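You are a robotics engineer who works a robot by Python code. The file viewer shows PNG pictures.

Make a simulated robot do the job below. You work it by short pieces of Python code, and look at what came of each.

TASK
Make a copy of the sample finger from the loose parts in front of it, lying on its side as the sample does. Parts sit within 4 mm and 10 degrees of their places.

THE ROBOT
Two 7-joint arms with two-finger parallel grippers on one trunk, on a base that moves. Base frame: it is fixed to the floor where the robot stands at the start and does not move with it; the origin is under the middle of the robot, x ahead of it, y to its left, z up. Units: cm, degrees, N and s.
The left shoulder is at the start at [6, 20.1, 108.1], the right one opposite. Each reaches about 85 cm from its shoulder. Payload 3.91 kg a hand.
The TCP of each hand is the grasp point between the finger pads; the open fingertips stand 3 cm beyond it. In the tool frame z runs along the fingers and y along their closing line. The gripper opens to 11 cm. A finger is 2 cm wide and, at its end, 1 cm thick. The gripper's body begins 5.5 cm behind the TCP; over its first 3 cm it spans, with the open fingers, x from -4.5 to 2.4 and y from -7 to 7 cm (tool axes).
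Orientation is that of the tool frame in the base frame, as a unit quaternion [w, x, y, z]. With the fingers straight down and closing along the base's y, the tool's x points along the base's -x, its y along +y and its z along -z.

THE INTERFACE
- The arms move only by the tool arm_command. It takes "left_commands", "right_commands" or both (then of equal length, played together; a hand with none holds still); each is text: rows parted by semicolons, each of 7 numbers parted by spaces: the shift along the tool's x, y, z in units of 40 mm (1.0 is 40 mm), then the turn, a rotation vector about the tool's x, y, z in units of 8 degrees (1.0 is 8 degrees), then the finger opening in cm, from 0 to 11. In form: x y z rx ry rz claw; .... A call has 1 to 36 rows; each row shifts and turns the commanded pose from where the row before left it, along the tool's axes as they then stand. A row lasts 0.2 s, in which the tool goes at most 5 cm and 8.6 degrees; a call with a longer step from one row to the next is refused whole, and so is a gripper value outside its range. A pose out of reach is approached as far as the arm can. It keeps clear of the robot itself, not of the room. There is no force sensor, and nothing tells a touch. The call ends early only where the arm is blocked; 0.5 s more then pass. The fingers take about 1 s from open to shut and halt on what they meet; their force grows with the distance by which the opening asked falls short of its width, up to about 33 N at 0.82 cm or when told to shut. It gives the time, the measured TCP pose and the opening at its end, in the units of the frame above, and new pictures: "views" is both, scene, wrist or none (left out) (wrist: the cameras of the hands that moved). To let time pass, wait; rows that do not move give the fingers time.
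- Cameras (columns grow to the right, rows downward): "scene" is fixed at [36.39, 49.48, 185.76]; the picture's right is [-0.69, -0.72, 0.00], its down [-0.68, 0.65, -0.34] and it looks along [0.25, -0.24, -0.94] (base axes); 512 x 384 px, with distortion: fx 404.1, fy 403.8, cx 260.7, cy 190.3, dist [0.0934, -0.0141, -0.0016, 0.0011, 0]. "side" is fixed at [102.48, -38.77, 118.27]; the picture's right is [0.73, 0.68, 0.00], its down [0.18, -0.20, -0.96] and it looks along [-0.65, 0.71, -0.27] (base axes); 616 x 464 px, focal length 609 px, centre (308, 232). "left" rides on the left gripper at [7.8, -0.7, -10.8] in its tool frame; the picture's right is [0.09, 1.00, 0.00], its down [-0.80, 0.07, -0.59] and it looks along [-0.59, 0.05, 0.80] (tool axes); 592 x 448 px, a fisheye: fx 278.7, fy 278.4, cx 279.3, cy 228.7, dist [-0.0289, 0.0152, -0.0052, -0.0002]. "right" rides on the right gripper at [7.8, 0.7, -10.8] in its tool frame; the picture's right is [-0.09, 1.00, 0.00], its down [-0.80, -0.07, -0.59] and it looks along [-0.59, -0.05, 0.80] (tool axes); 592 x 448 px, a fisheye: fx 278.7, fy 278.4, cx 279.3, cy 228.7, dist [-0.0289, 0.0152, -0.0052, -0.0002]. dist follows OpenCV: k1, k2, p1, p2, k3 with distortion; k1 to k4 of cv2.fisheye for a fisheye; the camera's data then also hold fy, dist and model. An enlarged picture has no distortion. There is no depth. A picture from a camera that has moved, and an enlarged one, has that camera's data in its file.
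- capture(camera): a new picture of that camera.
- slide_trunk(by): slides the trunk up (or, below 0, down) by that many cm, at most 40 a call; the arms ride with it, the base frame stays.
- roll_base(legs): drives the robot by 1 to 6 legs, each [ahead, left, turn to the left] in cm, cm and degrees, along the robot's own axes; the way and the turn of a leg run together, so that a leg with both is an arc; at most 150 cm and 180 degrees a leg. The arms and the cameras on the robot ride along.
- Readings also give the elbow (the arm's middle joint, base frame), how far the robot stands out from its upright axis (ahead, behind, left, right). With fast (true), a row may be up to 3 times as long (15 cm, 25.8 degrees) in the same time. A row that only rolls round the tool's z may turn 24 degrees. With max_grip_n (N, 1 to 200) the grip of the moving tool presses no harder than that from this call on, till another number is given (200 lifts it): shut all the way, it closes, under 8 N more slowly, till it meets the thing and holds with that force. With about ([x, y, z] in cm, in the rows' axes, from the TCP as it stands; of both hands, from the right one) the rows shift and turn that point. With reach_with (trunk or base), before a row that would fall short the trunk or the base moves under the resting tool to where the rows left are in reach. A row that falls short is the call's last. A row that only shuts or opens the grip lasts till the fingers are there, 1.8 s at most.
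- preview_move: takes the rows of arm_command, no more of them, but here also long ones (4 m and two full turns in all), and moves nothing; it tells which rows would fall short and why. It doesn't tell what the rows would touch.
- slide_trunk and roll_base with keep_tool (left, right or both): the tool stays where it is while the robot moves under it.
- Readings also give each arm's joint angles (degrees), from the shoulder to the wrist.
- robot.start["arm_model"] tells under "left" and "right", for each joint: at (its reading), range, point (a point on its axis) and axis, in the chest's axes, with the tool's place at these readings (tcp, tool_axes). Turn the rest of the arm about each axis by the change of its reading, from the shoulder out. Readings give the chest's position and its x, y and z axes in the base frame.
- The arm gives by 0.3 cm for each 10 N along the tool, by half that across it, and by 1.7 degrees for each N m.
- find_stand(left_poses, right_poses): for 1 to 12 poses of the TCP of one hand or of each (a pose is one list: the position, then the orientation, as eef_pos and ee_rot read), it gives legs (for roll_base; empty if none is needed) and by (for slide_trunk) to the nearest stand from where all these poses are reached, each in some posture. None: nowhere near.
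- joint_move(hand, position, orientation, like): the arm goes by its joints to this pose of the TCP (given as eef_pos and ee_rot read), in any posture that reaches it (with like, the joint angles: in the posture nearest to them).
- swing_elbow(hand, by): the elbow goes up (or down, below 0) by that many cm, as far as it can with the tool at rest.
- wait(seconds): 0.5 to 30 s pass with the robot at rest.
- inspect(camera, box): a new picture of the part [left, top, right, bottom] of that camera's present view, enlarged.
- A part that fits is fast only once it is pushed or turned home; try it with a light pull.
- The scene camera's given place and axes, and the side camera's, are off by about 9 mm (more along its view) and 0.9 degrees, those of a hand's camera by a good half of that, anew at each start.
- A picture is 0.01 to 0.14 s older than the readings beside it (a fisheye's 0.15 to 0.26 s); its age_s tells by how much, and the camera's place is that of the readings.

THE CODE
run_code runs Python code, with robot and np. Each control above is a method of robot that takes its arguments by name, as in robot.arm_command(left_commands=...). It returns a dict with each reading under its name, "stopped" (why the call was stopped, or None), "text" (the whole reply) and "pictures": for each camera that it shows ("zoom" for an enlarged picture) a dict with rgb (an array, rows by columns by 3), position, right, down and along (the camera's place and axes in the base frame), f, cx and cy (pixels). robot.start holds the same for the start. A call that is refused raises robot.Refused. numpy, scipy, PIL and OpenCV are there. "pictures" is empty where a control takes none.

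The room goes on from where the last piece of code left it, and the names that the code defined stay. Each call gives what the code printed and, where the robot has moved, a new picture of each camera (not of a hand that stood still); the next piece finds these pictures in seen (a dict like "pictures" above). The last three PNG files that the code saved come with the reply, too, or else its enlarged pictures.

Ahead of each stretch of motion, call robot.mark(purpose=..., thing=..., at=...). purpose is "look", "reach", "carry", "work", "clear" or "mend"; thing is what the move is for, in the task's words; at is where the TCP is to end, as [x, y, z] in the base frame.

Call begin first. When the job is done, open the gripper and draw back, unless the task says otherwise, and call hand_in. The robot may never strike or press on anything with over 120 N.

Request:
begin()

```text
The code runs in /workdir/runs/start0.
time: 0.0
left_eef_pos: [27.08, 39.81, 117.34]
left_ee_rot: [0.0, 0.0, 1.0, 0.0]
left_finger_gap: 11.0
left_joint angles: [17.2, -14.9, -2.9, 101.1, -19.6, 86.8, -20.1]
left_elbow: [-2.16, 29.05, 139.73]
right_eef_pos: [30.84, 0.16, 119.88]
right_ee_rot: [0.0, -0.001, 1.0, 0.0]
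right_finger_gap: 11.0
right_joint angles: [-57.4, 15.8, -8.6, 91.2, -10.7, 88.5, 50.5]
right_elbow: [11.05, -23.97, 141.26]
trunk travel left (down, up): [-52.5, 6.5]
robot x, y, heading: [0.06, 0.22, -0.2]
stands out: [36.1, 28.7, 46.7, 31.0]
chest position: [0.08, 0.19, 108.08]
chest axes: [[1.0, 0.0, -0.0008], [0.0, 1.0, -0.0007], [0.0008, 0.0007, 1.0]]
at 0 s; pictures: scene, right, left, side
```

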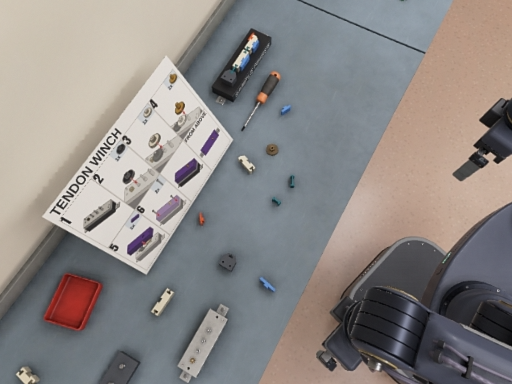

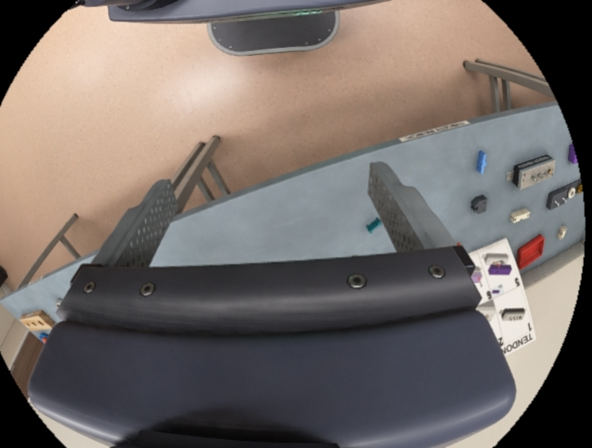

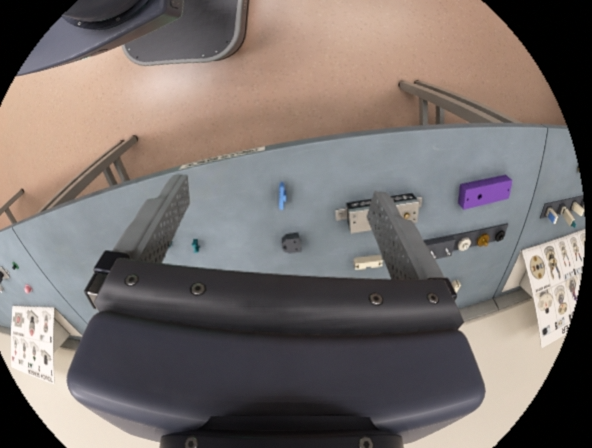

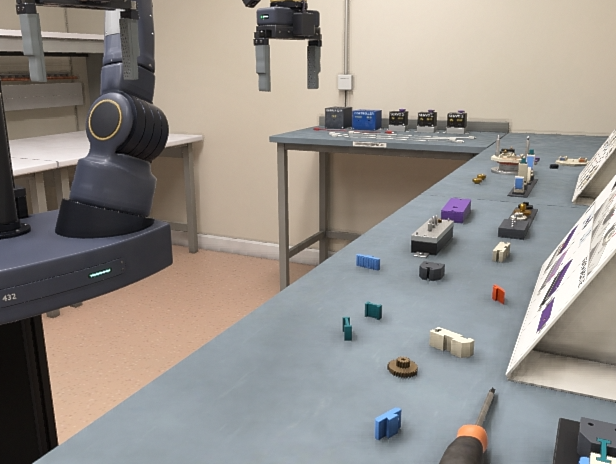

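```python
print({k:v for k,v in robot.start.items() if k not in ('pictures','text')})
from PIL import Image
def save(p,name):
    Image.fromarray(np.asarray(p['rgb']).astype(np.uint8)).save(name)
r=robot.inspect(camera='scene',box=[190,15,320,125]); z1=r['pictures']['zoom']; save(z1,'a.png'); print({k:v for k,v in z1.items() if k!='rgb'}, z1['rgb'].shape)
r=robot.inspect(camera='scene',box=[180,125,320,235]); z2=r['pictures']['zoom']; save(z2,'b.png')
r=robot.inspect(camera='scene',box=[140,225,300,345]); z3=r['pictures']['zoom']; save(z3,'c.png')
```

```text
{'stopped': None, 'time': 0.0, 'left_eef_pos': [27.08, 39.81, 117.34], 'left_ee_rot': [0.0, 0.0, 1.0, 0.0], 'left_finger_gap': 11.0, 'left_joint angles': [17.2, -14.9, -2.9, 101.1, -19.6, 86.8, -20.1], 'left_elbow': [-2.16, 29.05, 139.73], 'right_eef_pos': [30.84, 0.16, 119.88], 'right_ee_rot': [0.0, -0.001, 1.0, 0.0], 'right_finger_gap': 11.0, 'right_joint angles': [-57.4, 15.8, -8.6, 91.2, -10.7, 88.5, 50.5], 'right_elbow': [11.05, -23.97, 141.26], 'trunk travel left (down, up)': [-52.5, 6.5], 'robot x, y, heading': [0.06, 0.22, -0.2], 'stands out': [36.1, 28.7, 46.7, 31.0], 'chest position': [0.08, 0.19, 108.08], 'chest axes': [[1.0, 0.0, -0.0008], [0.0, 1.0, -0.0007], [0.0008, 0.0007, 1.0]], 'arm_model': {'left': {'at': [17.19, -14.91, -2.89, 101.12, -19.57, 86.83, -20.13], 'range': [[-129.0, 129.0], [-84.0, 118.0], [-147.0, 147.0], [2.0, 152.0], [-164.0, 164.0], [-115.0, 115.0], [-172.0, 172.0]], 'point': [[5.93, 14.55, -15.08], [5.92, 20.06, 0.04], [3.42, 22.69, 9.51], [-2.42, 28.82, 31.6], [6.94, 32.25, 31.06], [26.83, 39.55, 29.91], [26.84, 39.55, 22.91]], 'axis': [[-0.0007, 0.3422, 0.9396], [-0.2953, 0.8976, -0.3272], [0.2466, -0.2592, -0.9338], [-0.3415, 0.8785, -0.334], [-0.9375, -0.3437, 0.0543], [-0.3442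, 0.9389, 0.0005], [-0.0007, -0.0008, 1.0]], 'slides': [False, False, False, False, False, False, False], 'tcp': [26.85, 39.56, 9.41], 'tool_axes': [[-1.0, 0.0, -0.0007], [0.0, 1.0, 0.0008], [0.0007, 0.0008, -1.0]]}, 'right': {'at': [-57.42, 15.75, -8.6, 91.23, -10.72, 88.51, 50.55], 'range': [[-129.0, 129.0], [-84.0, 118.0], [-147.0, 147.0], [2.0, 152.0], [-164.0, 164.0], [-115.0, 115.0], [-172.0, 172.0]], 'point': [[5.93, -14.69, -15.1], [5.92, -20.22, 0.01], [7.39, -21.39, 9.98], [10.83, -24.13, 33.22], [17.18, -16.43, 32.97], [30.65, -0.05, 32.45], [30.66, -0.04, 25.45]], 'axis': [[0.0007, 0.3436, -0.9391], [-0.8428, 0.5056, 0.1844], [0.1454, -0.1158, 0.9826], [-0.7558, 0.6279, 0.1859], [0.6352, 0.772, -0.0249], [-0.7722, 0.6354, -0.0001], [0.0008, 0.0008, -1.0]], 'slides': [False, False, False, False, False, False, False], 'tcp': [30.67, -0.03, 11.95], 'tool_axes': [[-1.0, -0.0001, -0.0008], [-0.0001, 1.0, 0.0008], [0.0008, 0.0008, -1.0]]}}}
{'position': array([ 36.39,  49.48, 185.76]), 'right': array([-0.693 , -0.7209,  0.    ]), 'down': array([-0.6776,  0.6514, -0.3414]), 'along': array([ 0.2461, -0.2366, -0.9399]), 'f': 1447.4, 'cx': 276.3, 'cy': 616.6, 'age_s': 0.051} (384, 512, 3)
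at 0 s; pictures: a.png, b.png, c.png
```

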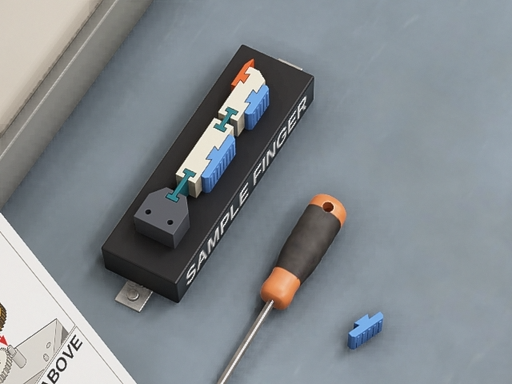

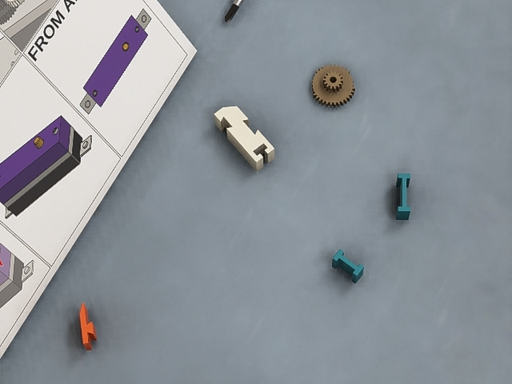

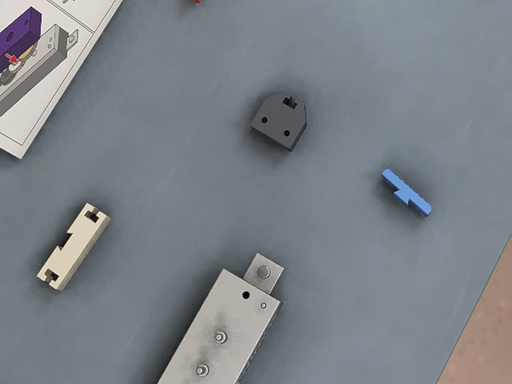

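```python
r=robot.inspect(camera='scene',box=[215,28,275,92]); z1=r['pictures']['zoom']; 
def up(p,name,s=2):
    im=Image.fromarray(np.asarray(p['rgb']).astype(np.uint8)); im=im.resize((int(im.width*s),int(im.height*s)),Image.LANCZOS); im.save(name)
up(z1,'a.png')
r=robot.inspect(camera='side',box=[320,230,530,450]); z2=r['pictures']['zoom']; up(z2,'b.png')
r=robot.inspect(camera='side',box=[516,380,616,464]); z3=r['pictures']['zoom']; up(z3,'c.png',1)
```

```text
at 0 s; pictures: a.png, b.png, c.png
```

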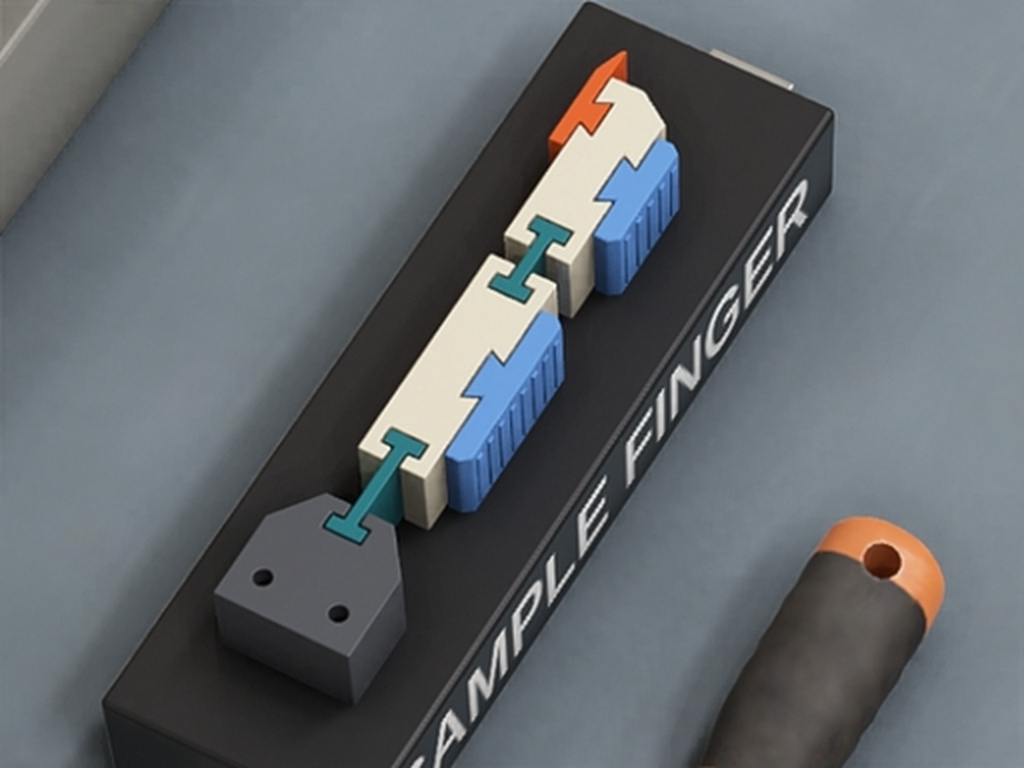

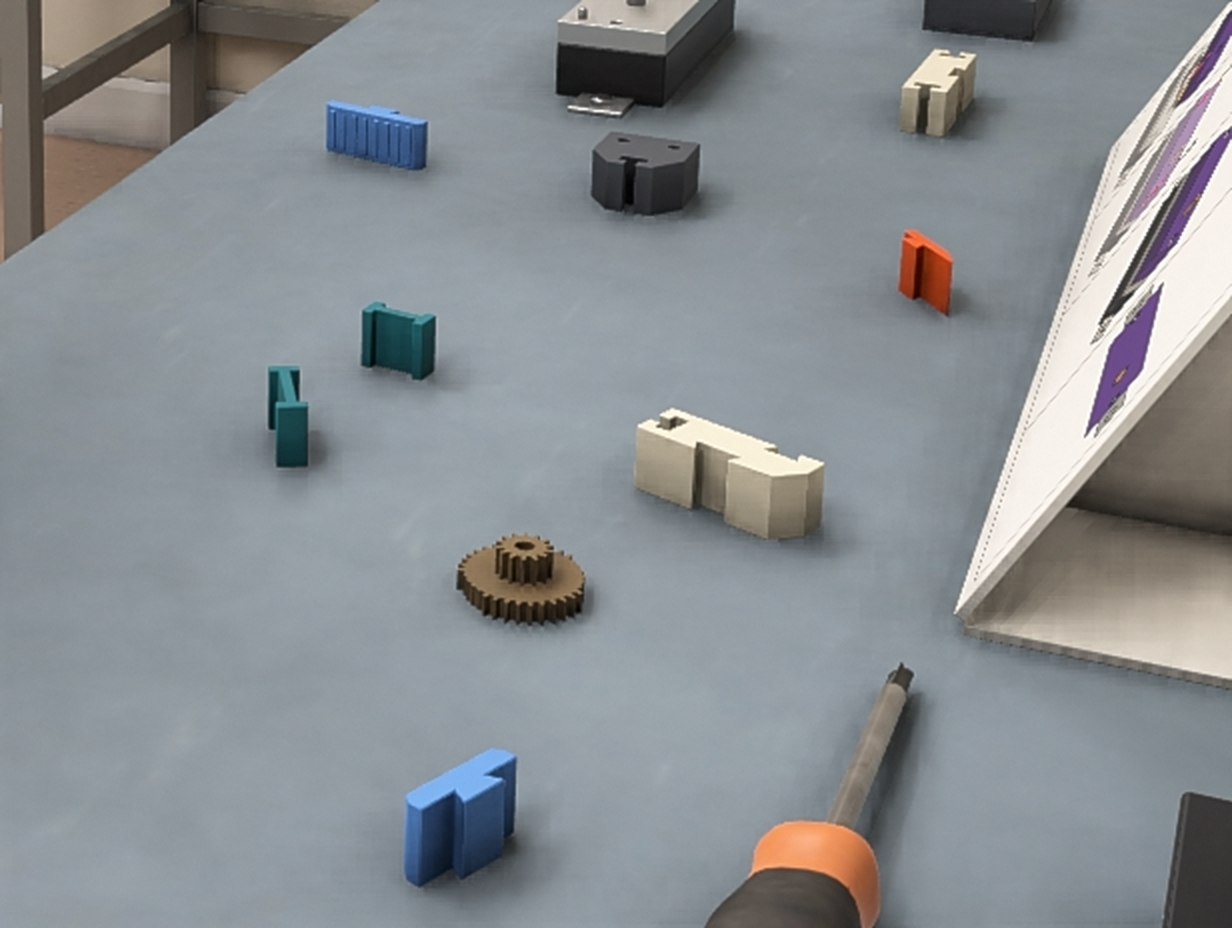

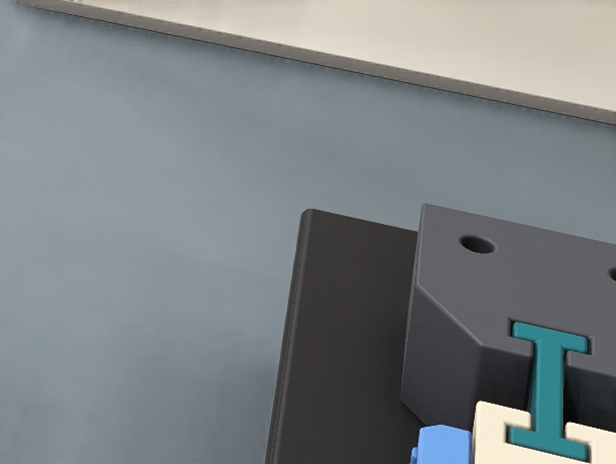

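```python
import cv2, pickle
Z={}
def zoom(cam,cx,cy,w,key=None):
    h=w*0.75
    r=robot.inspect(camera=cam,box=[cx-w/2,cy-h/2,cx+w/2,cy+h/2]); z=r['pictures']['zoom']
    if key: Z[key]=z
    return z
def sheet(zs,name,cols=2,s=1):
    ims=[Image.fromarray(np.asarray(z['rgb']).astype(np.uint8)) if isinstance(z,dict) else Image.fromarray(z) for z in zs]
    ims=[im.resize((int(im.width*s),int(im.height*s)),Image.LANCZOS) for im in ims]
    w=max(i.width for i in ims);h=max(i.height for i in ims)
    rows=(len(ims)+cols-1)//cols
    S=Image.new('RGB',(w*cols,h*rows))
    for i,im in enumerate(ims): S.paste(im,((i%cols)*w,(i//cols)*h))
    S.save(name)
sc={'base':(228,262),'prox':(162,302),'dist':(247,164),'hL':(292,181),'hS':(276,202),'padL':(267,284),'padS':(285,109),'nail':(202,218),'x':(28,368)}
for k,(u,v) in sc.items():
    zoom('scene',u,v,42,'sc_'+k)
sheet([Z['sc_'+k] for k in sc],'a.png',3)
print(Z['sc_base']['f'])
sd={'base':(431,271),'prox':(501,251),'dist':(451,342),'hL':(347,328),'hS':(373,311),'padL':(368,262),'padS':(388,424),'nail':(498,294),'x':(520,210)}
for k,(u,v) in sd.items():
    zoom('side',u,v,64,'sd_'+k)
sheet([Z['sd_'+k] for k in sd],'b.png',3,0.83)
print(Z['sd_base']['f'])
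```

```text
4937.2
5860.2
at 0 s; pictures: a.png, b.png
```

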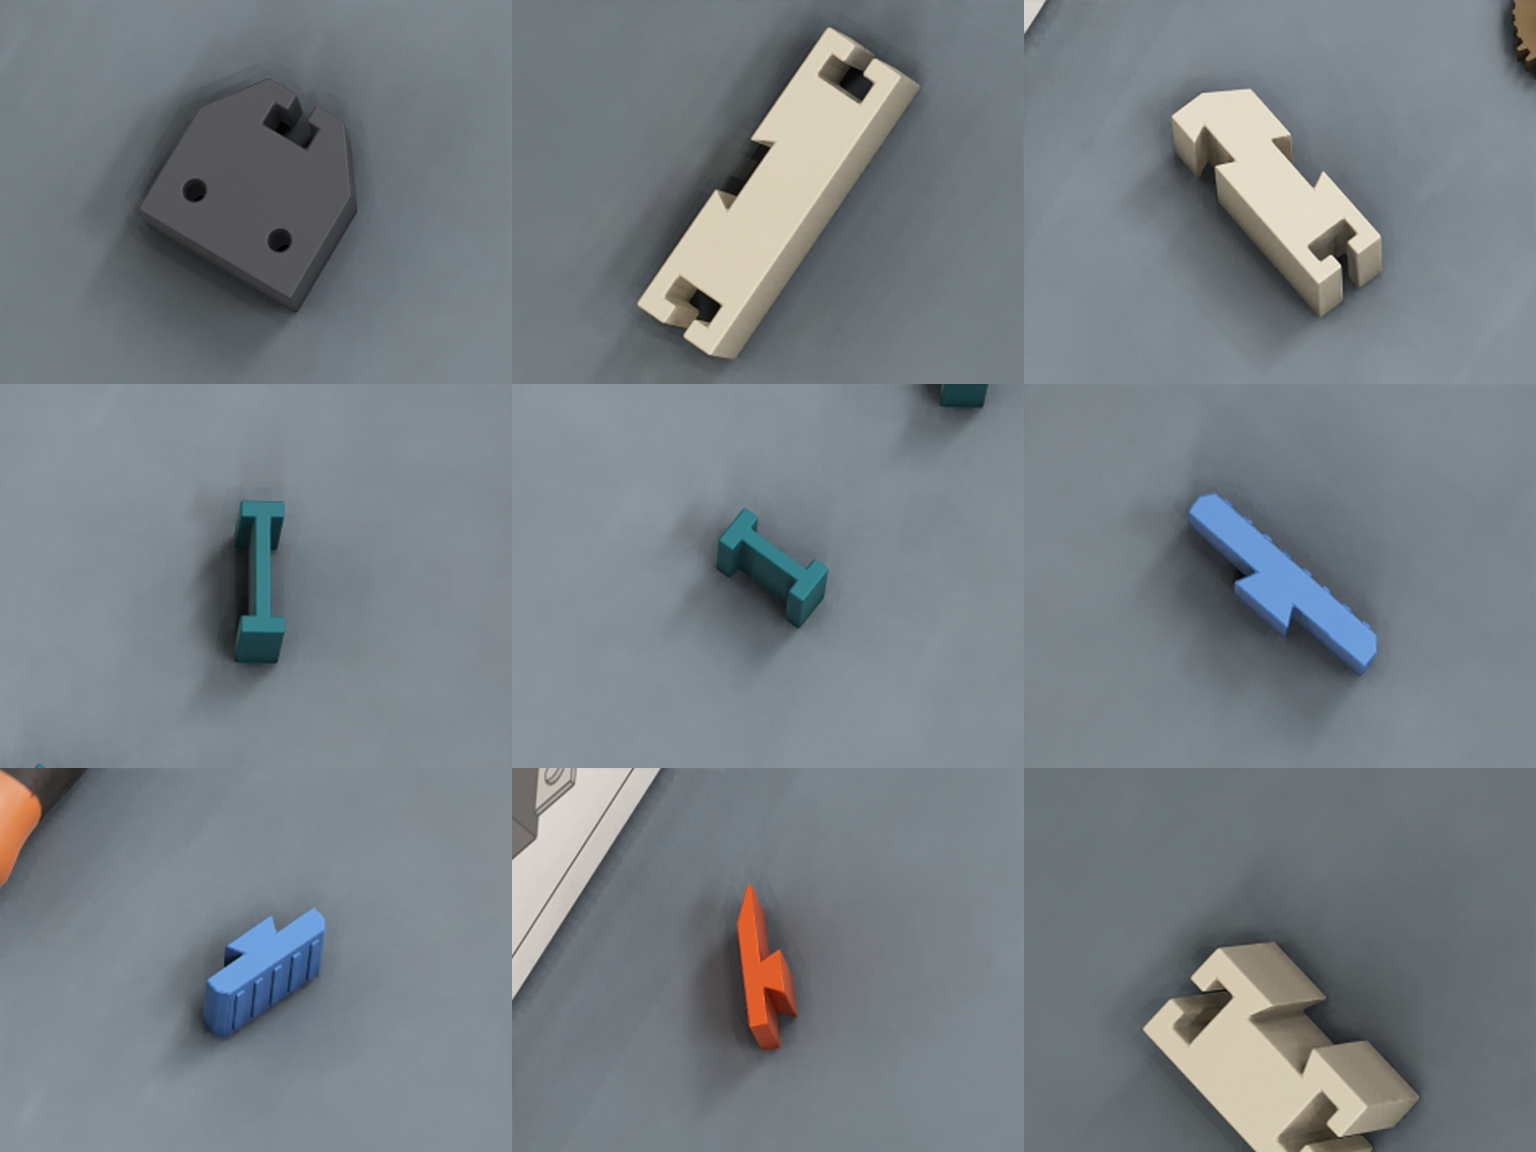

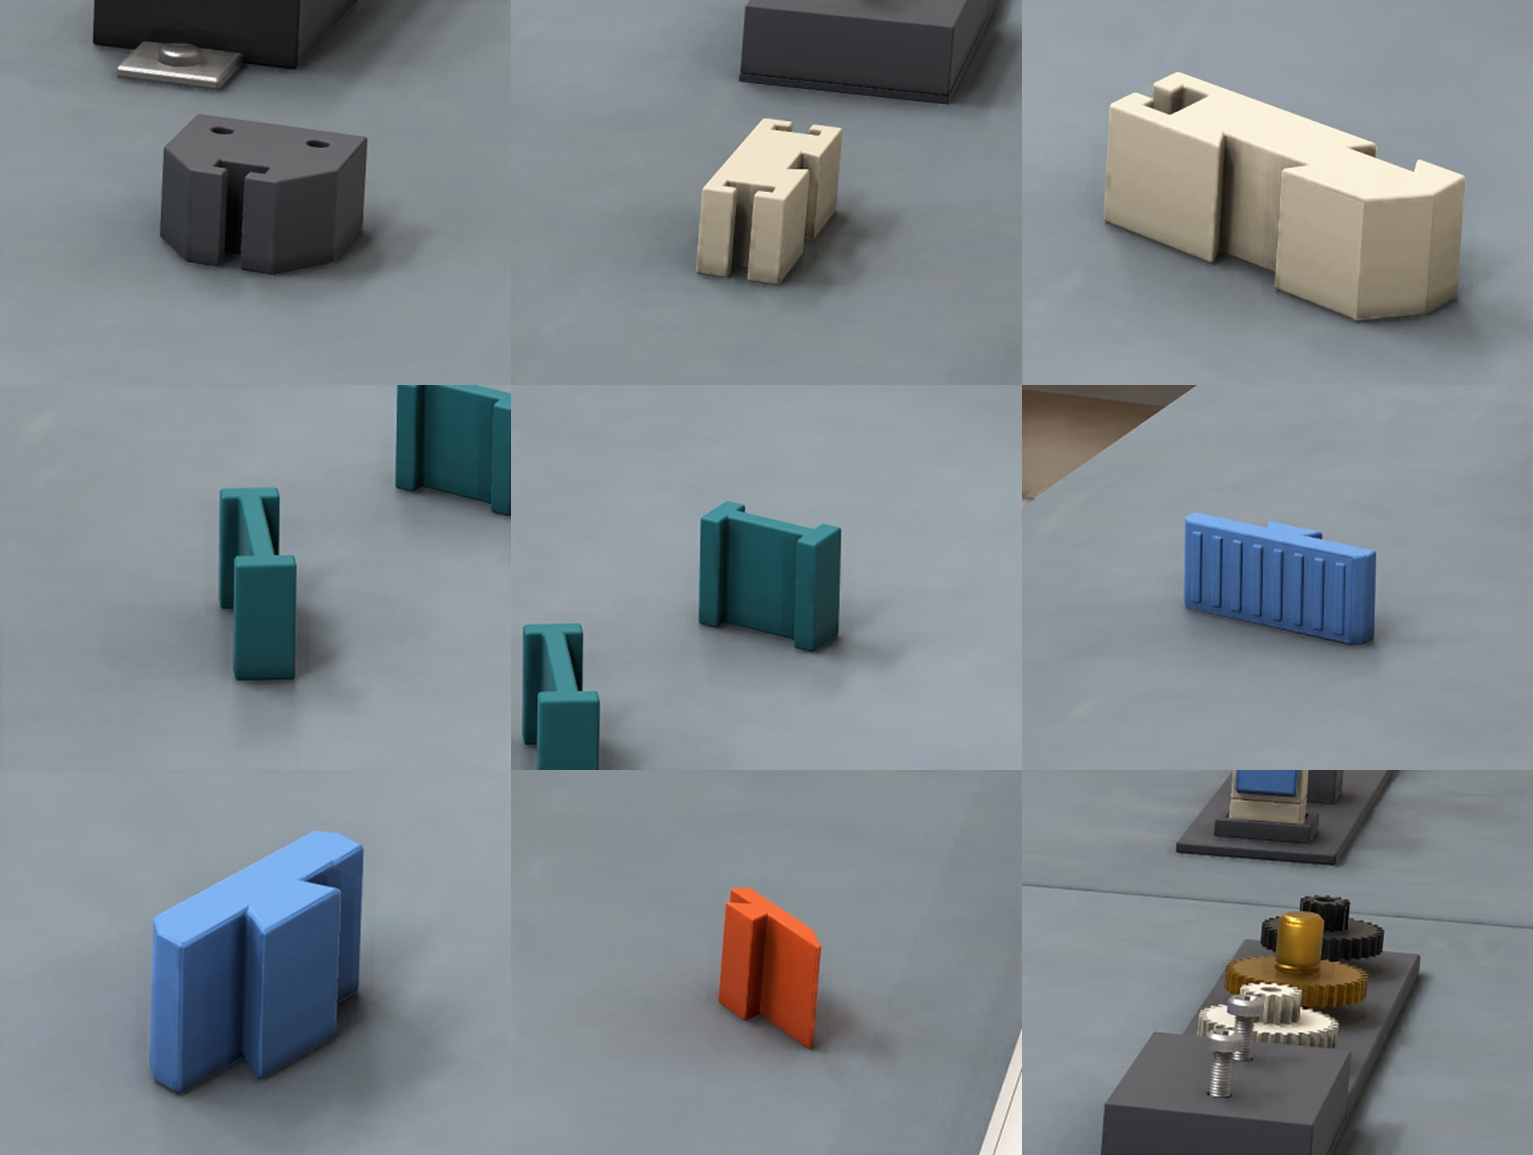

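```python
np.set_printoptions(precision=3,suppress=True,linewidth=160)
from scipy.spatial.transform import Rotation as Rot
from scipy.optimize import least_squares
def camR(z):
    R=np.array([z['right'],z['down'],z['along']],float).T
    U,_,Vt=np.linalg.svd(R); return U@Vt
def ray(z,u,v):
    d=camR(z)@np.array([(u-z['cx'])/z['f'],(v-z['cy'])/z['f'],1.0]); return np.array(z['position'],float),d/np.linalg.norm(d)
def proj(z,P):
    P=np.atleast_2d(P); q=(P-np.array(z['position']))@camR(z)
    return np.c_[z['f']*q[:,0]/q[:,2]+z['cx'],z['f']*q[:,1]/q[:,2]+z['cy']]
def onplane(z,u,v,h):
    o,d=ray(z,u,v); return o+d*(h-o[2])/d[2]
def tri(obs):
    A=np.zeros((3,3));b=np.zeros(3)
    for z,u,v in obs:
        o,d=ray(z,u,v);M=np.eye(3)-np.outer(d,d);A+=M;b+=M@o
    P=np.linalg.solve(A,b)
    return P,[np.linalg.norm(np.cross(P-ray(z,u,v)[0],ray(z,u,v)[1])) for z,u,v in obs]
s=0.83
print(tri([(Z['sc_base'],279,240),(Z['sd_base'],222/s,130/s)]))
print(tri([(Z['sc_base'],194,190),(Z['sd_base'],317/s,144/s)]))
print(tri([(Z['sc_nail'],749-512,885-768),(Z['sd_nail'],(820-511)/s,(947-770)/s)]))
print(tri([(Z['sc_dist'],1251-1024,90),(Z['sd_dist'],(1364-1022)/s,200/s)]))
print(tri([(Z['sc_padS'],273,916-768),(Z['sd_padS'],263/s,(927-770)/s)]))
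print(tri([(Z['sc_prox'],829-512,28),(Z['sd_prox'],(785-511)/s,197/s)]))
for k in Z: print(k,Z[k]['position'],Z[k]['along'],Z[k]['f'],Z[k]['cx'],Z[k]['cy'])
```

```text
(array([53.1  , 43.416, 86.98 ]), [np.float64(0.29092023432508585), np.float64(0.290920234325081)])
(array([54.996, 43.964, 86.984]), [np.float64(0.3077027074865147), np.float64(0.3077027074865187)])
(array([68.334, 39.585, 87.098]), [np.float64(0.32879936534044574), np.float64(0.32879936534045556)])
(array([72.048, 20.757, 87.12 ]), [np.float64(0.3135539037769396), np.float64(0.3135539037769234)])
(array([75.167,  1.884, 87.271]), [np.float64(0.26210129180342595), np.float64(0.2621012918034368)])
(array([59.475, 57.587, 87.091]), [np.float64(0.3065524754353165), np.float64(0.3065524754353138)])
sc_base [ 36.39  49.48 185.76] [ 0.246 -0.237 -0.94 ] 4937.2 654.9 -682.3
sc_prox [ 36.39  49.48 185.76] [ 0.246 -0.237 -0.94 ] 4953.0 1453.1 -1163.9
sc_dist [ 36.39  49.48 185.76] [ 0.246 -0.237 -0.94 ] 4915.3 422.5 511.6
sc_hL [ 36.39  49.48 185.76] [ 0.246 -0.237 -0.94 ] 4915.3 -123.7 304.9
sc_hS [ 36.39  49.48 185.76] [ 0.246 -0.237 -0.94 ] 4915.3 69.7 49.6
sc_padL [ 36.39  49.48 185.76] [ 0.246 -0.237 -0.94 ] 4946.6 179.4 -950.8
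sc_padS [ 36.39  49.48 185.76] [ 0.246 -0.237 -0.94 ] 4946.6 -40.3 1182.1
sc_nail [ 36.39  49.48 185.76] [ 0.246 -0.237 -0.94 ] 4902.8 966.5 -143.9
sc_x [ 36.39  49.48 185.76] [ 0.246 -0.237 -0.94 ] 5004.2 3028.7 -1930.0
sd_base [102.48 -38.77 118.27] [-0.654  0.707 -0.268] 5860.2 -875.9 -143.4
sd_prox [102.48 -38.77 118.27] [-0.654  0.707 -0.268] 5860.2 -1549.6 49.1
sd_dist [102.48 -38.77 118.27] [-0.654  0.707 -0.268] 5860.2 -1068.4 -826.8
sd_hL [102.48 -38.77 118.27] [-0.654  0.707 -0.268] 5860.2 -67.4 -692.0
sd_hS [102.48 -38.77 118.27] [-0.654  0.707 -0.268] 5860.2 -317.6 -528.4
sd_padL [102.48 -38.77 118.27] [-0.654  0.707 -0.268] 5860.2 -269.5 -56.8
sd_padS [102.48 -38.77 118.27] [-0.654  0.707 -0.268] 5860.2 -462.0 -1616.0
sd_nail [102.48 -38.77 118.27] [-0.654  0.707 -0.268] 5860.2 -1520.8 -364.8
sd_x [102.48 -38.77 118.27] [-0.654  0.707 -0.268] 5860.2 -1732.5 443.8
at 0 s; pictures: none, as the robot has not moved
```

```python
def rectify(z,c,h,size=8.0,res=0.0125,ang=0):
    # image: up = direction ang (deg from +x), left = +90deg
    n=int(size/res); i,j=np.mgrid[0:n,0:n]
    a=np.radians(ang); ex=np.array([np.cos(a),np.sin(a)]); ey=np.array([-np.sin(a),np.cos(a)])
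    X=(n/2-i)*res; Y=(n/2-j)*res
    P=np.stack([c[0]+X*ex[0]+Y*ey[0],c[1]+X*ex[1]+Y*ey[1],np.full(X.shape,h)],-1).reshape(-1,3)
    uv=proj(z,P).reshape(n,n,2).astype(np.float32)
    return cv2.remap(np.asarray(z['rgb']).astype(np.uint8),uv[...,0],uv[...,1],cv2.INTER_CUBIC)
r=robot.inspect(camera='scene',box=[0,0,512,384]); zf=r['pictures']['zoom']; Z['sc_full']=zf
im=rectify(zf,(65,30),85,110,0.1)
for x in range(20,120,10):
    i=int(550-(x-65)/0.1); cv2.line(im,(0,i),(1100,i),(255,255,0),1); cv2.putText(im,'x%d'%x,(2,i-2),0,0.5,(255,255,0),1)
for y in range(-20,90,10):
    j=int(550-(y-30)/0.1); cv2.line(im,(j,0),(j,1100),(255,255,0),1); cv2.putText(im,'y%d'%y,(j+2,12),0,0.5,(255,255,0),1)
Image.fromarray(im).save('a.png')
for k in sc:
    print(k,onplane(Z['sc_'+k],256,192,86.5))
print(onplane(zf,240,60,90))
```

```text
base [54.46  43.229 86.5  ]
prox [58.301 60.618 86.5  ]
dist [70.314 21.95  86.5  ]
hL [58.556 16.76  86.5  ]
hS [57.313 23.871 86.5  ]
padL [44.071 40.003 86.5  ]
padS [75.137  2.769 86.5  ]
nail [67.315 40.464 86.5  ]
x [67.757 89.658 86.5  ]
[93.315  2.819 90.   ]
at 0 s; pictures: a.png
```

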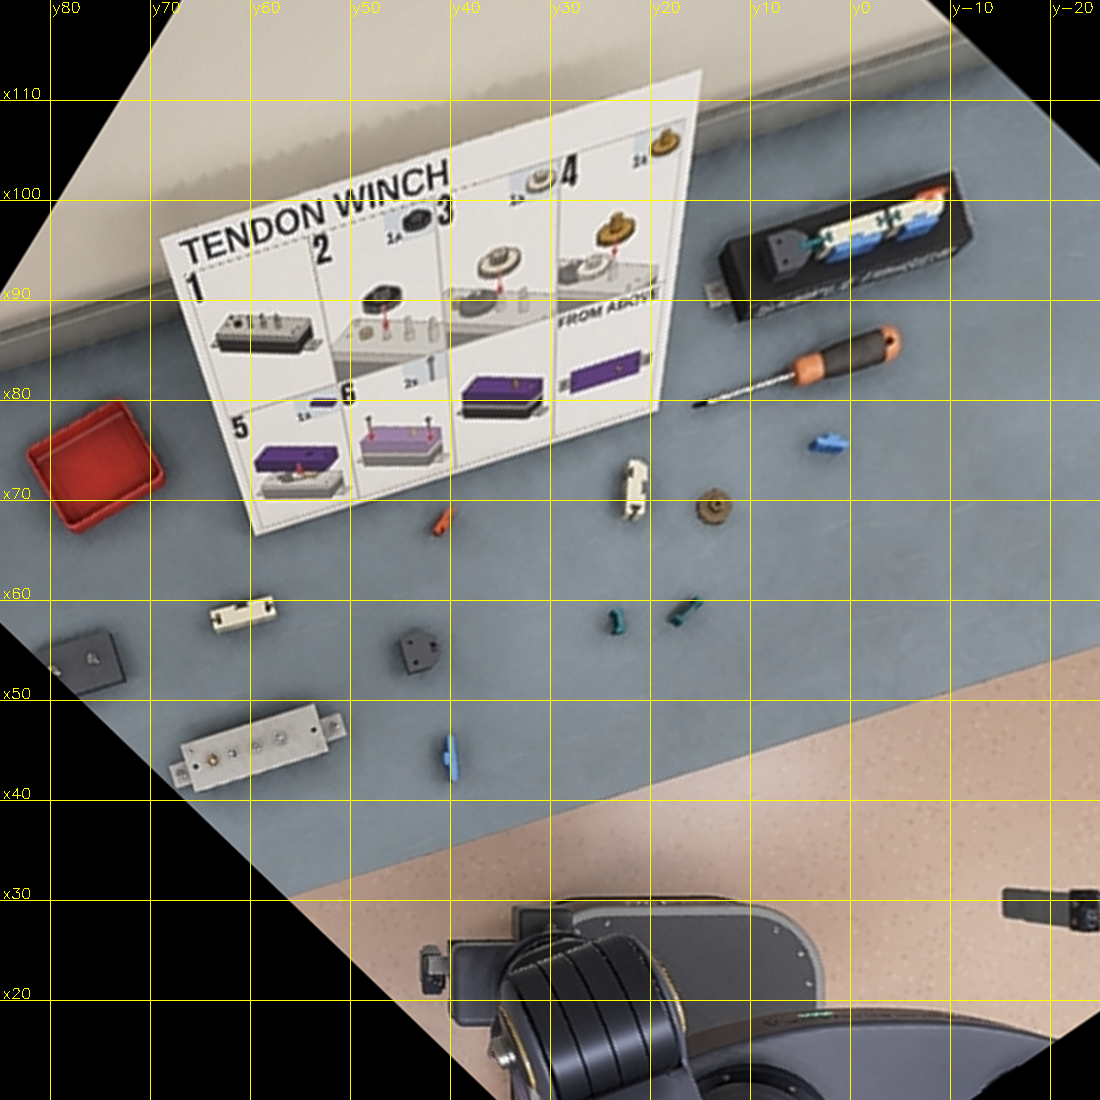

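```python
def grid(im,res,step=0.5,col=(255,255,0)):
    im=im.copy(); n=im.shape[0]; ov=im.copy()
    k=int(n*res/2/step)
    for t in range(-k,k+1):
        p=int(round(n/2-t*step/res))
        cv2.line(ov,(0,p),(n,p),col,1); cv2.line(ov,(p,0),(p,n),col,1)
        if t%2==0:
            cv2.putText(im,'%g'%(t*step),(2,p-2),0,0.4,col,1); cv2.putText(im,'%g'%(t*step),(p+2,12),0,0.4,col,1)
    return cv2.addWeighted(im,0.8,ov,0.2,0)
H=87.05
guess={'base':(54.45,43.1,-74),'prox':(58.2,60.6,104),'dist':(70.2,22,0),'hL':(58.5,16.9,-45),'hS':(57.2,23.9,10),'padL':(44.0,40.0,0),'padS':(75.0,2.8,-75),'nail':(67.2,40.6,-35)}
ims=[grid(rectify(Z['sc_'+k],g[:2],H,7,0.01,g[2]),0.01) for k,g in guess.items()]
sheet(ims[:4],'a.png',2); sheet(ims[4:],'b.png',2)
```

```text
at 0 s; pictures: a.png, b.png
```

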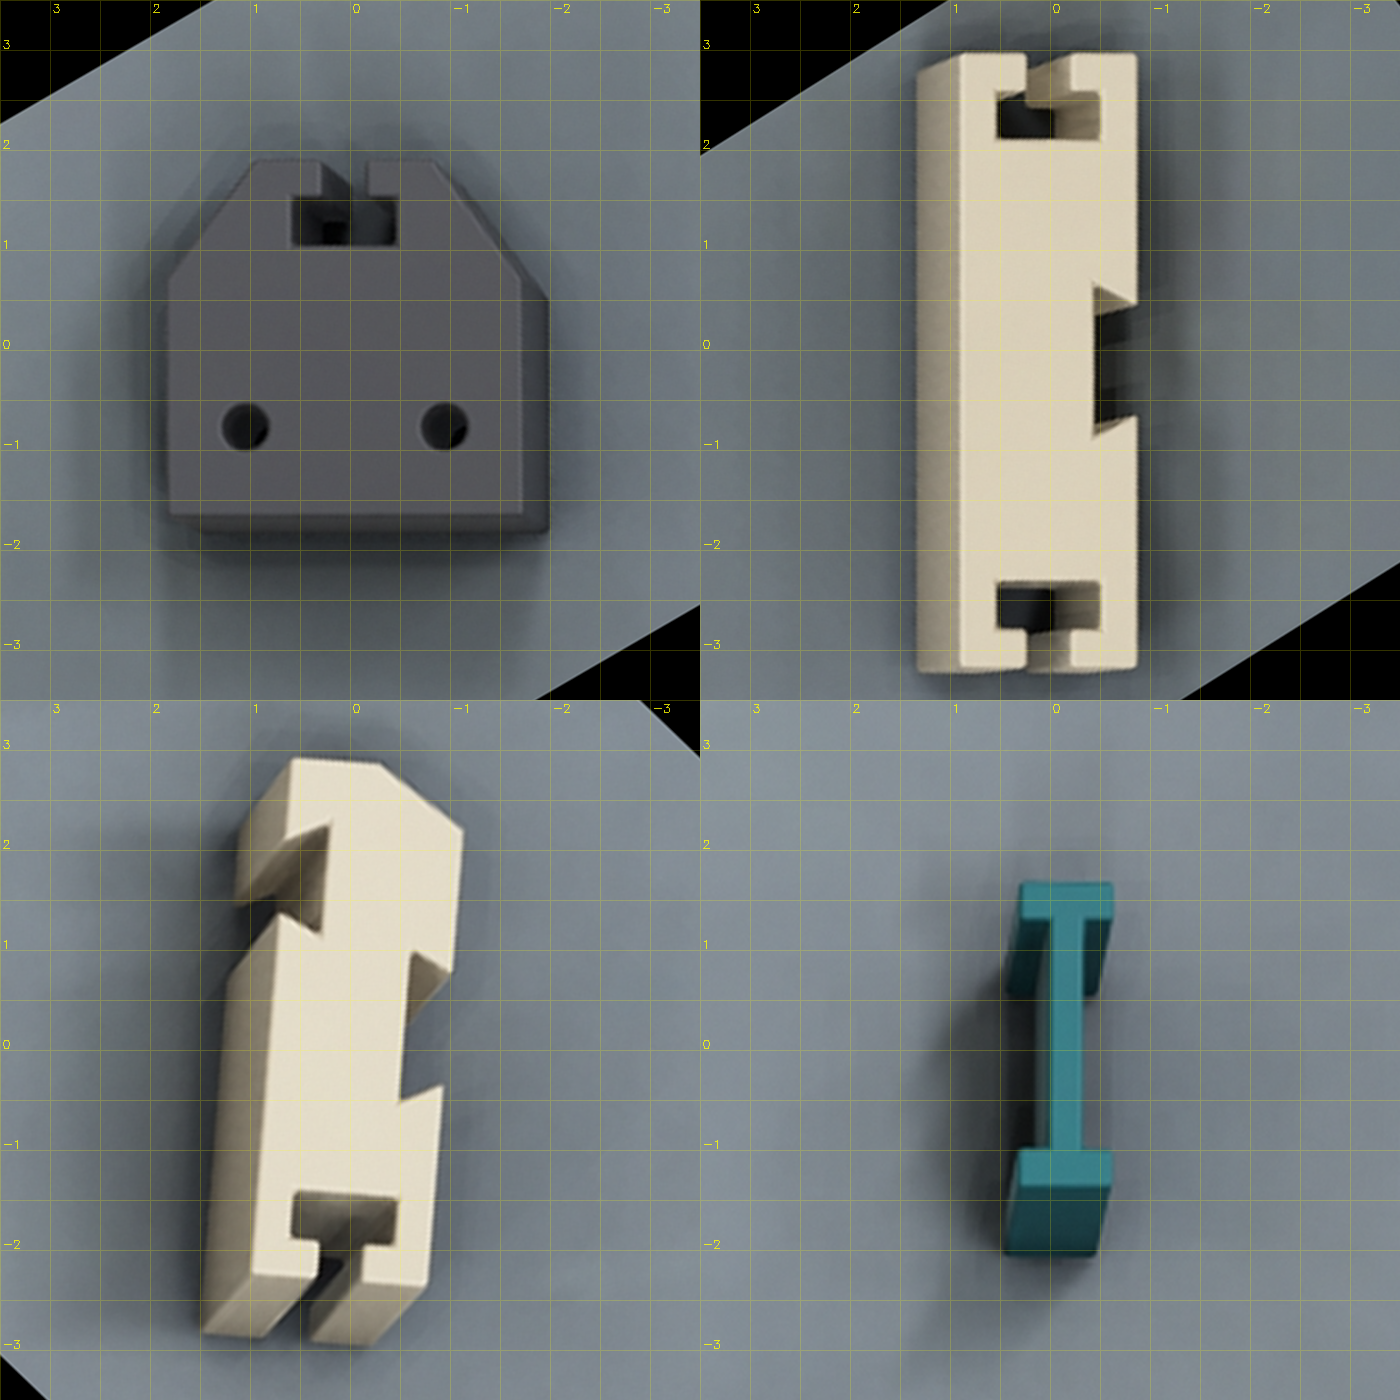

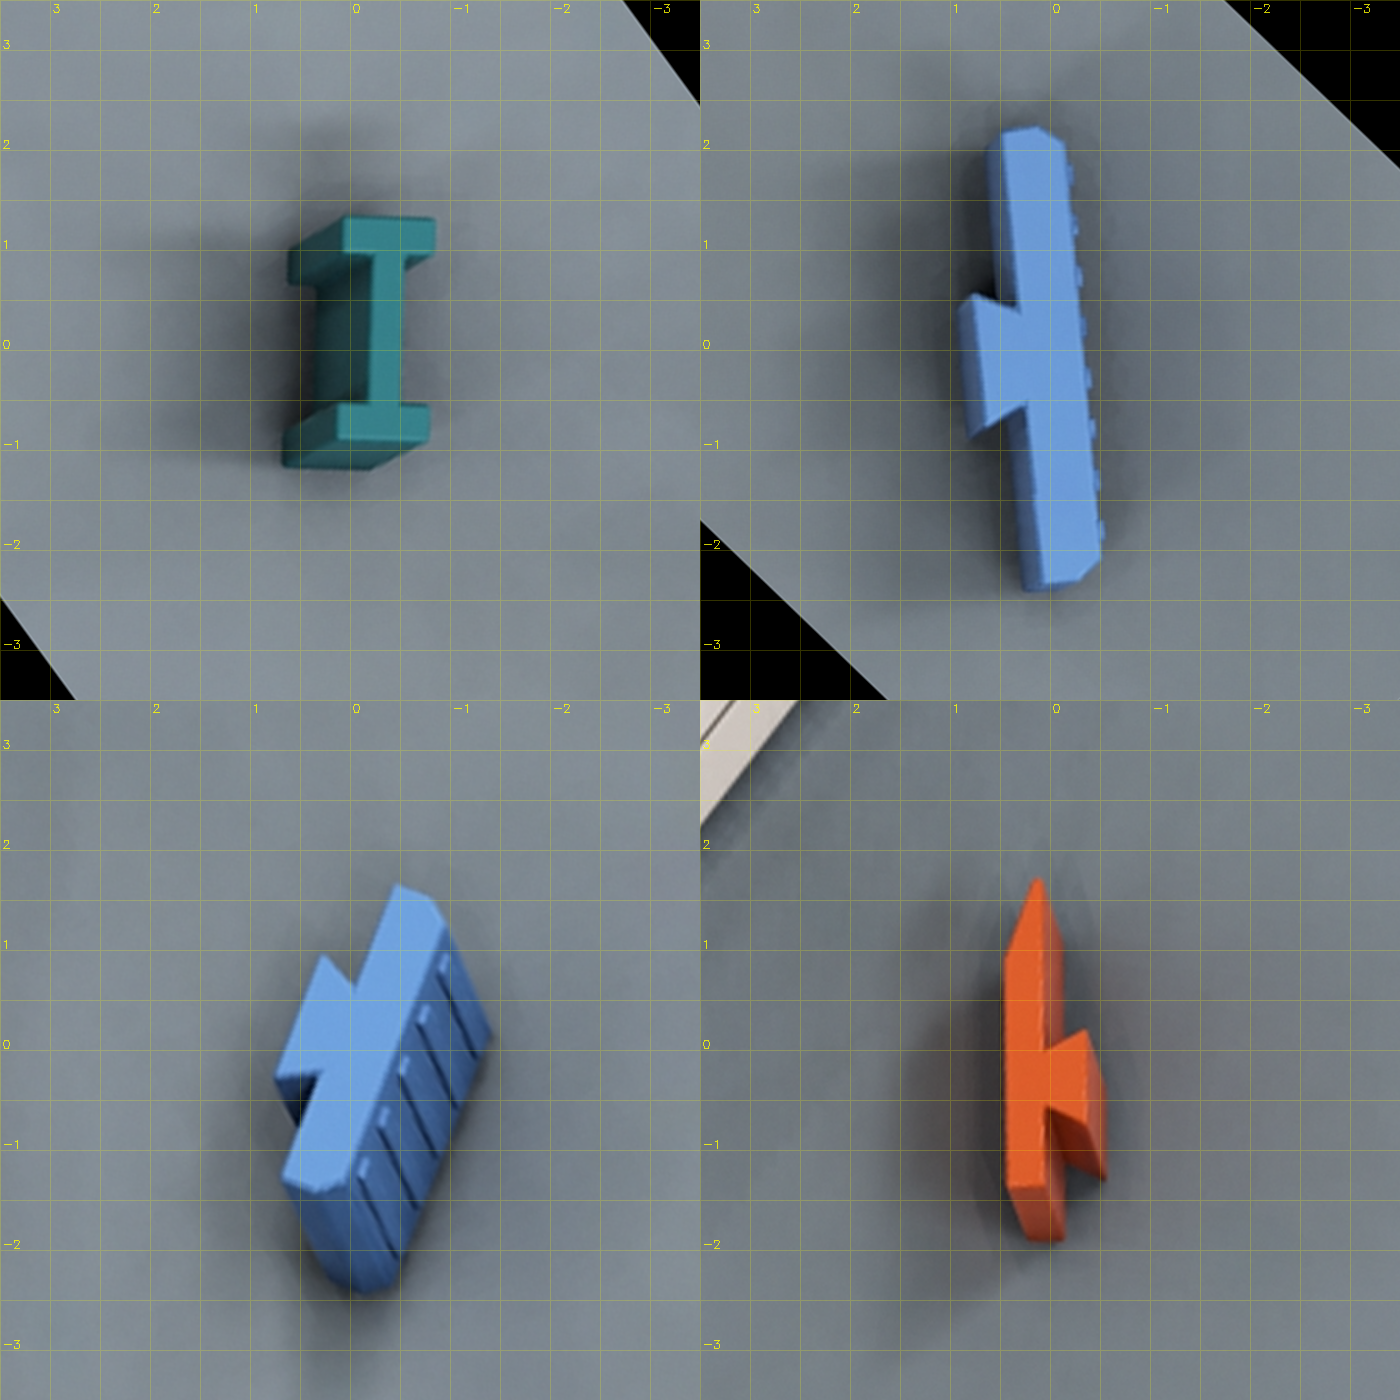

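```python
zoom('scene',244,60,84,'sc_sample')
Z['sd_sample']=z3
P,e=tri([(z1,339/2,613/2),(z3,477,244)]); print(P,e)
im=grid(rectify(Z['sc_sample'],onplane(Z['sc_sample'],256,192,P[2])[:2],P[2],20,0.016,-74),0.016)
Image.fromarray(np.rot90(im[:,350:900],-1).copy()).save('a.png')
# hand cameras at start
zl=zoom('left',288,222,130,'L0'); save(zl,'b.png'); print({k:v for k,v in zl.items() if k!='rgb'})
```

```text
[90.247  8.64  90.297] [np.float64(0.41971973876852037), np.float64(0.4197197387685044)]
{'position': array([ 19.25,  38.96, 128.25]), 'right': array([-0.087,  0.996, -0.001]), 'down': array([0.801, 0.07 , 0.595]), 'along': array([ 0.593,  0.051, -0.804]), 'f': 1224.5, 'cx': 254.8, 'cy': 327.2, 'age_s': 0.242}
at 0 s; pictures: a.png, b.png
```

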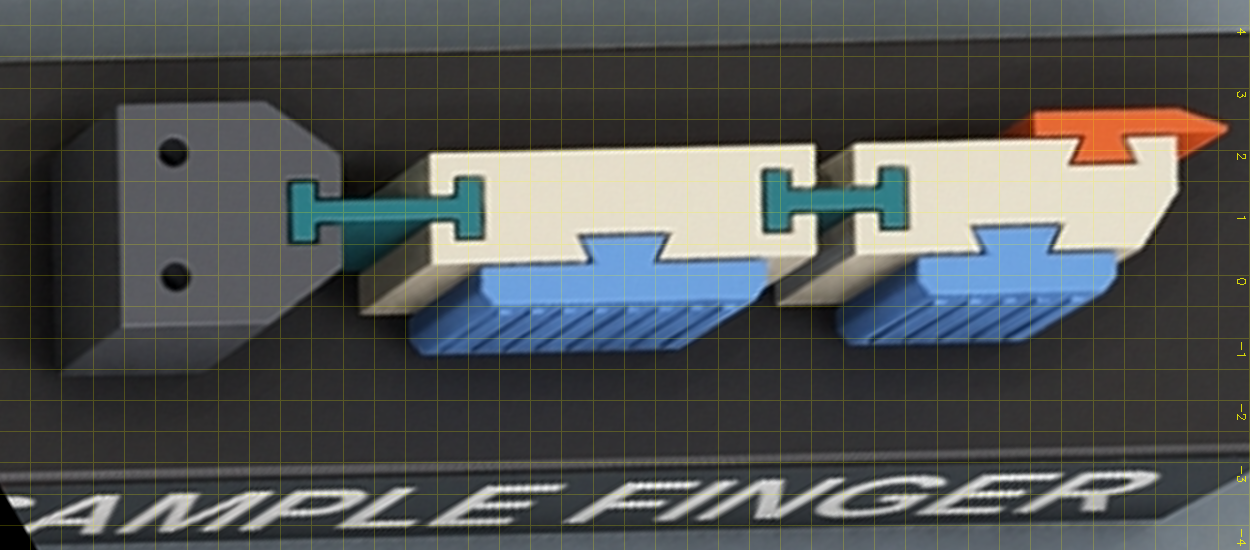

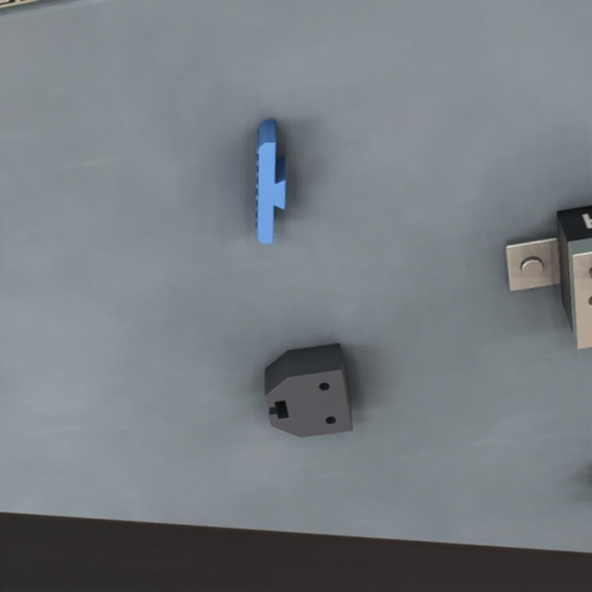

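```python
for c in ['left','right']:
    p=robot.start['pictures'][c]; print({k:v for k,v in p.items() if k!='rgb'})
r=robot.capture(camera='left'); print(r['text']); print({k:v for k,v in r['pictures']['left'].items() if k!='rgb'})
a=zoom('side',287,55,130,'sd_Lhand0'); b=zoom('side',80,50,150,'sd_Rhand0')
c=zoom('left',165,215,120); d=zoom('left',400,225,120)
sheet([a,b,c,d],'a.png',2)
def quat(yaw):
    # fingers down; yaw = heading of the hand's forward (-tool x) direction
    R=Rot.from_euler('z',yaw,degrees=True)*Rot.from_quat([0,1,0,0])
    x,y,z,w=R.as_quat(); return [float(w),float(x),float(y),float(z)]
poses=[[58.5,16.9,89]+quat(-45),[55.5,39,89]+quat(-74),[58.2,60.6,89]+quat(-76),[58.2,60.6,89]+quat(104),[57.2,23.9,89]+quat(8),[70.2,22,89]+quat(-4),[44,40,89]+quat(6),[75,2.8,89]+quat(-97),[67.2,40.6,89]+quat(-35),[58.5,30,96]+quat(-74),[75,2.8,97]+quat(-97)]
print(robot.find_stand(left_poses=poses)['text'])
print(robot.find_stand(right_poses=poses)['text'])
```

```text
{'position': array([ 19.25,  38.96, 128.25]), 'right': array([-0.087,  0.996, -0.001]), 'down': array([0.801, 0.07 , 0.595]), 'along': array([ 0.593,  0.051, -0.804]), 'f': 278.7, 'cx': 279.3, 'cy': 228.7, 'fy': 278.4, 'dist': array([-0.029,  0.015, -0.005, -0.   ]), 'model': 'fisheye', 'age_s': 0.242}
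{'position': array([ 23.01,   0.93, 130.83]), 'right': array([ 0.09 ,  0.996, -0.   ]), 'down': array([ 0.8  , -0.072,  0.595]), 'along': array([ 0.593, -0.054, -0.803]), 'f': 278.7, 'cx': 279.3, 'cy': 228.7, 'fy': 278.4, 'dist': array([-0.029,  0.015, -0.005, -0.   ]), 'model': 'fisheye', 'age_s': 0.229}
taken
{'position': array([ 19.25,  38.96, 128.25]), 'right': array([-0.087,  0.996, -0.001]), 'down': array([0.801, 0.07 , 0.595]), 'along': array([ 0.593,  0.051, -0.804]), 'f': 278.7, 'cx': 279.3, 'cy': 228.7, 'fy': 278.4, 'dist': array([-0.029,  0.015, -0.005, -0.   ]), 'model': 'fisheye', 'age_s': 0.242}
Traceback (most recent call last):
  File "code8", line 4, in <module>
    a=zoom('side',287,55,130,'sd_Lhand0'); b=zoom('side',80,50,150,'sd_Rhand0')
                                             ~~~~^^^^^^^^^^^^^^^^^^^^^^^^^^^^^^
  File "code3", line 5, in zoom
    r=robot.inspect(camera=cam,box=[cx-w/2,cy-h/2,cx+w/2,cy+h/2]); z=r['pictures']['zoom']
Refused: -6.25 is not a number from 0 to 464
at 0 s; pictures: 030_zoom.png
```

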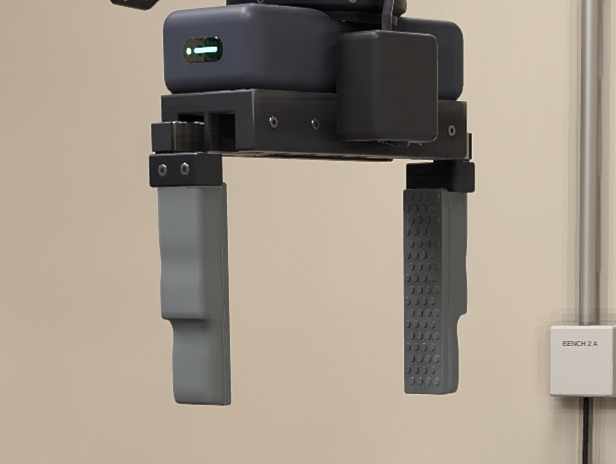

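```python
c=zoom('left',165,215,120,'Lf1'); d=zoom('left',400,225,120,'Lf2'); e=zoom('side',80,60,150,'sd_Rhand0')
for q in (c,d): print({k:v for k,v in q.items() if k!='rgb'})
sheet([c,d,e],'a.png',2)
def quat(yaw):
    R=Rot.from_euler('z',yaw,degrees=True)*Rot.from_quat([0,1,0,0])
    x,y,z,w=R.as_quat(); return [float(w),float(x),float(y),float(z)]
poses=[[58.5,16.9,89]+quat(-45),[55.5,39,89]+quat(-74),[58.2,60.6,89]+quat(-76),[58.2,60.6,89]+quat(104),[57.2,23.9,89]+quat(8),[70.2,22,89]+quat(-4),[44,40,89]+quat(6),[75,2.8,89]+quat(-97),[67.2,40.6,89]+quat(-35),[58.5,30,96]+quat(-74),[75,2.8,97]+quat(-97)]
print(robot.find_stand(left_poses=poses)['text'])
print(robot.find_stand(right_poses=poses)['text'])
print(robot.start['text'])
```

```text
{'position': array([ 19.25,  38.96, 128.25]), 'right': array([-0.087,  0.996, -0.001]), 'down': array([0.801, 0.07 , 0.595]), 'along': array([ 0.593,  0.051, -0.804]), 'f': 1080.1, 'cx': 805.4, 'cy': 360.2, 'age_s': 0.242}
{'position': array([ 19.25,  38.96, 128.25]), 'right': array([-0.087,  0.996, -0.001]), 'down': array([0.801, 0.07 , 0.595]), 'along': array([ 0.593,  0.051, -0.804]), 'f': 1062.5, 'cx': -235.6, 'cy': 313.1, 'age_s': 0.242}
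legs: [[15.0, 0.0, 0.0], [0.0, 0.0, -15.0]]
by: 0.0
legs: [[30.0, 37.5, 0.0]]
by: -20.0
time: 0.0
left_eef_pos: [27.08, 39.81, 117.34]
left_ee_rot: [0.0, 0.0, 1.0, 0.0]
left_finger_gap: 11.0
left_joint angles: [17.2, -14.9, -2.9, 101.1, -19.6, 86.8, -20.1]
left_elbow: [-2.16, 29.05, 139.73]
right_eef_pos: [30.84, 0.16, 119.88]
right_ee_rot: [0.0, -0.001, 1.0, 0.0]
right_finger_gap: 11.0
right_joint angles: [-57.4, 15.8, -8.6, 91.2, -10.7, 88.5, 50.5]
right_elbow: [11.05, -23.97, 141.26]
trunk travel left (down, up): [-52.5, 6.5]
robot x, y, heading: [0.06, 0.22, -0.2]
stands out: [36.1, 28.7, 46.7, 31.0]
chest position: [0.08, 0.19, 108.08]
chest axes: [[1.0, 0.0, -0.0008], [0.0, 1.0, -0.0007], [0.0008, 0.0007, 1.0]]
at 0 s; pictures: scene, side, a.png
```

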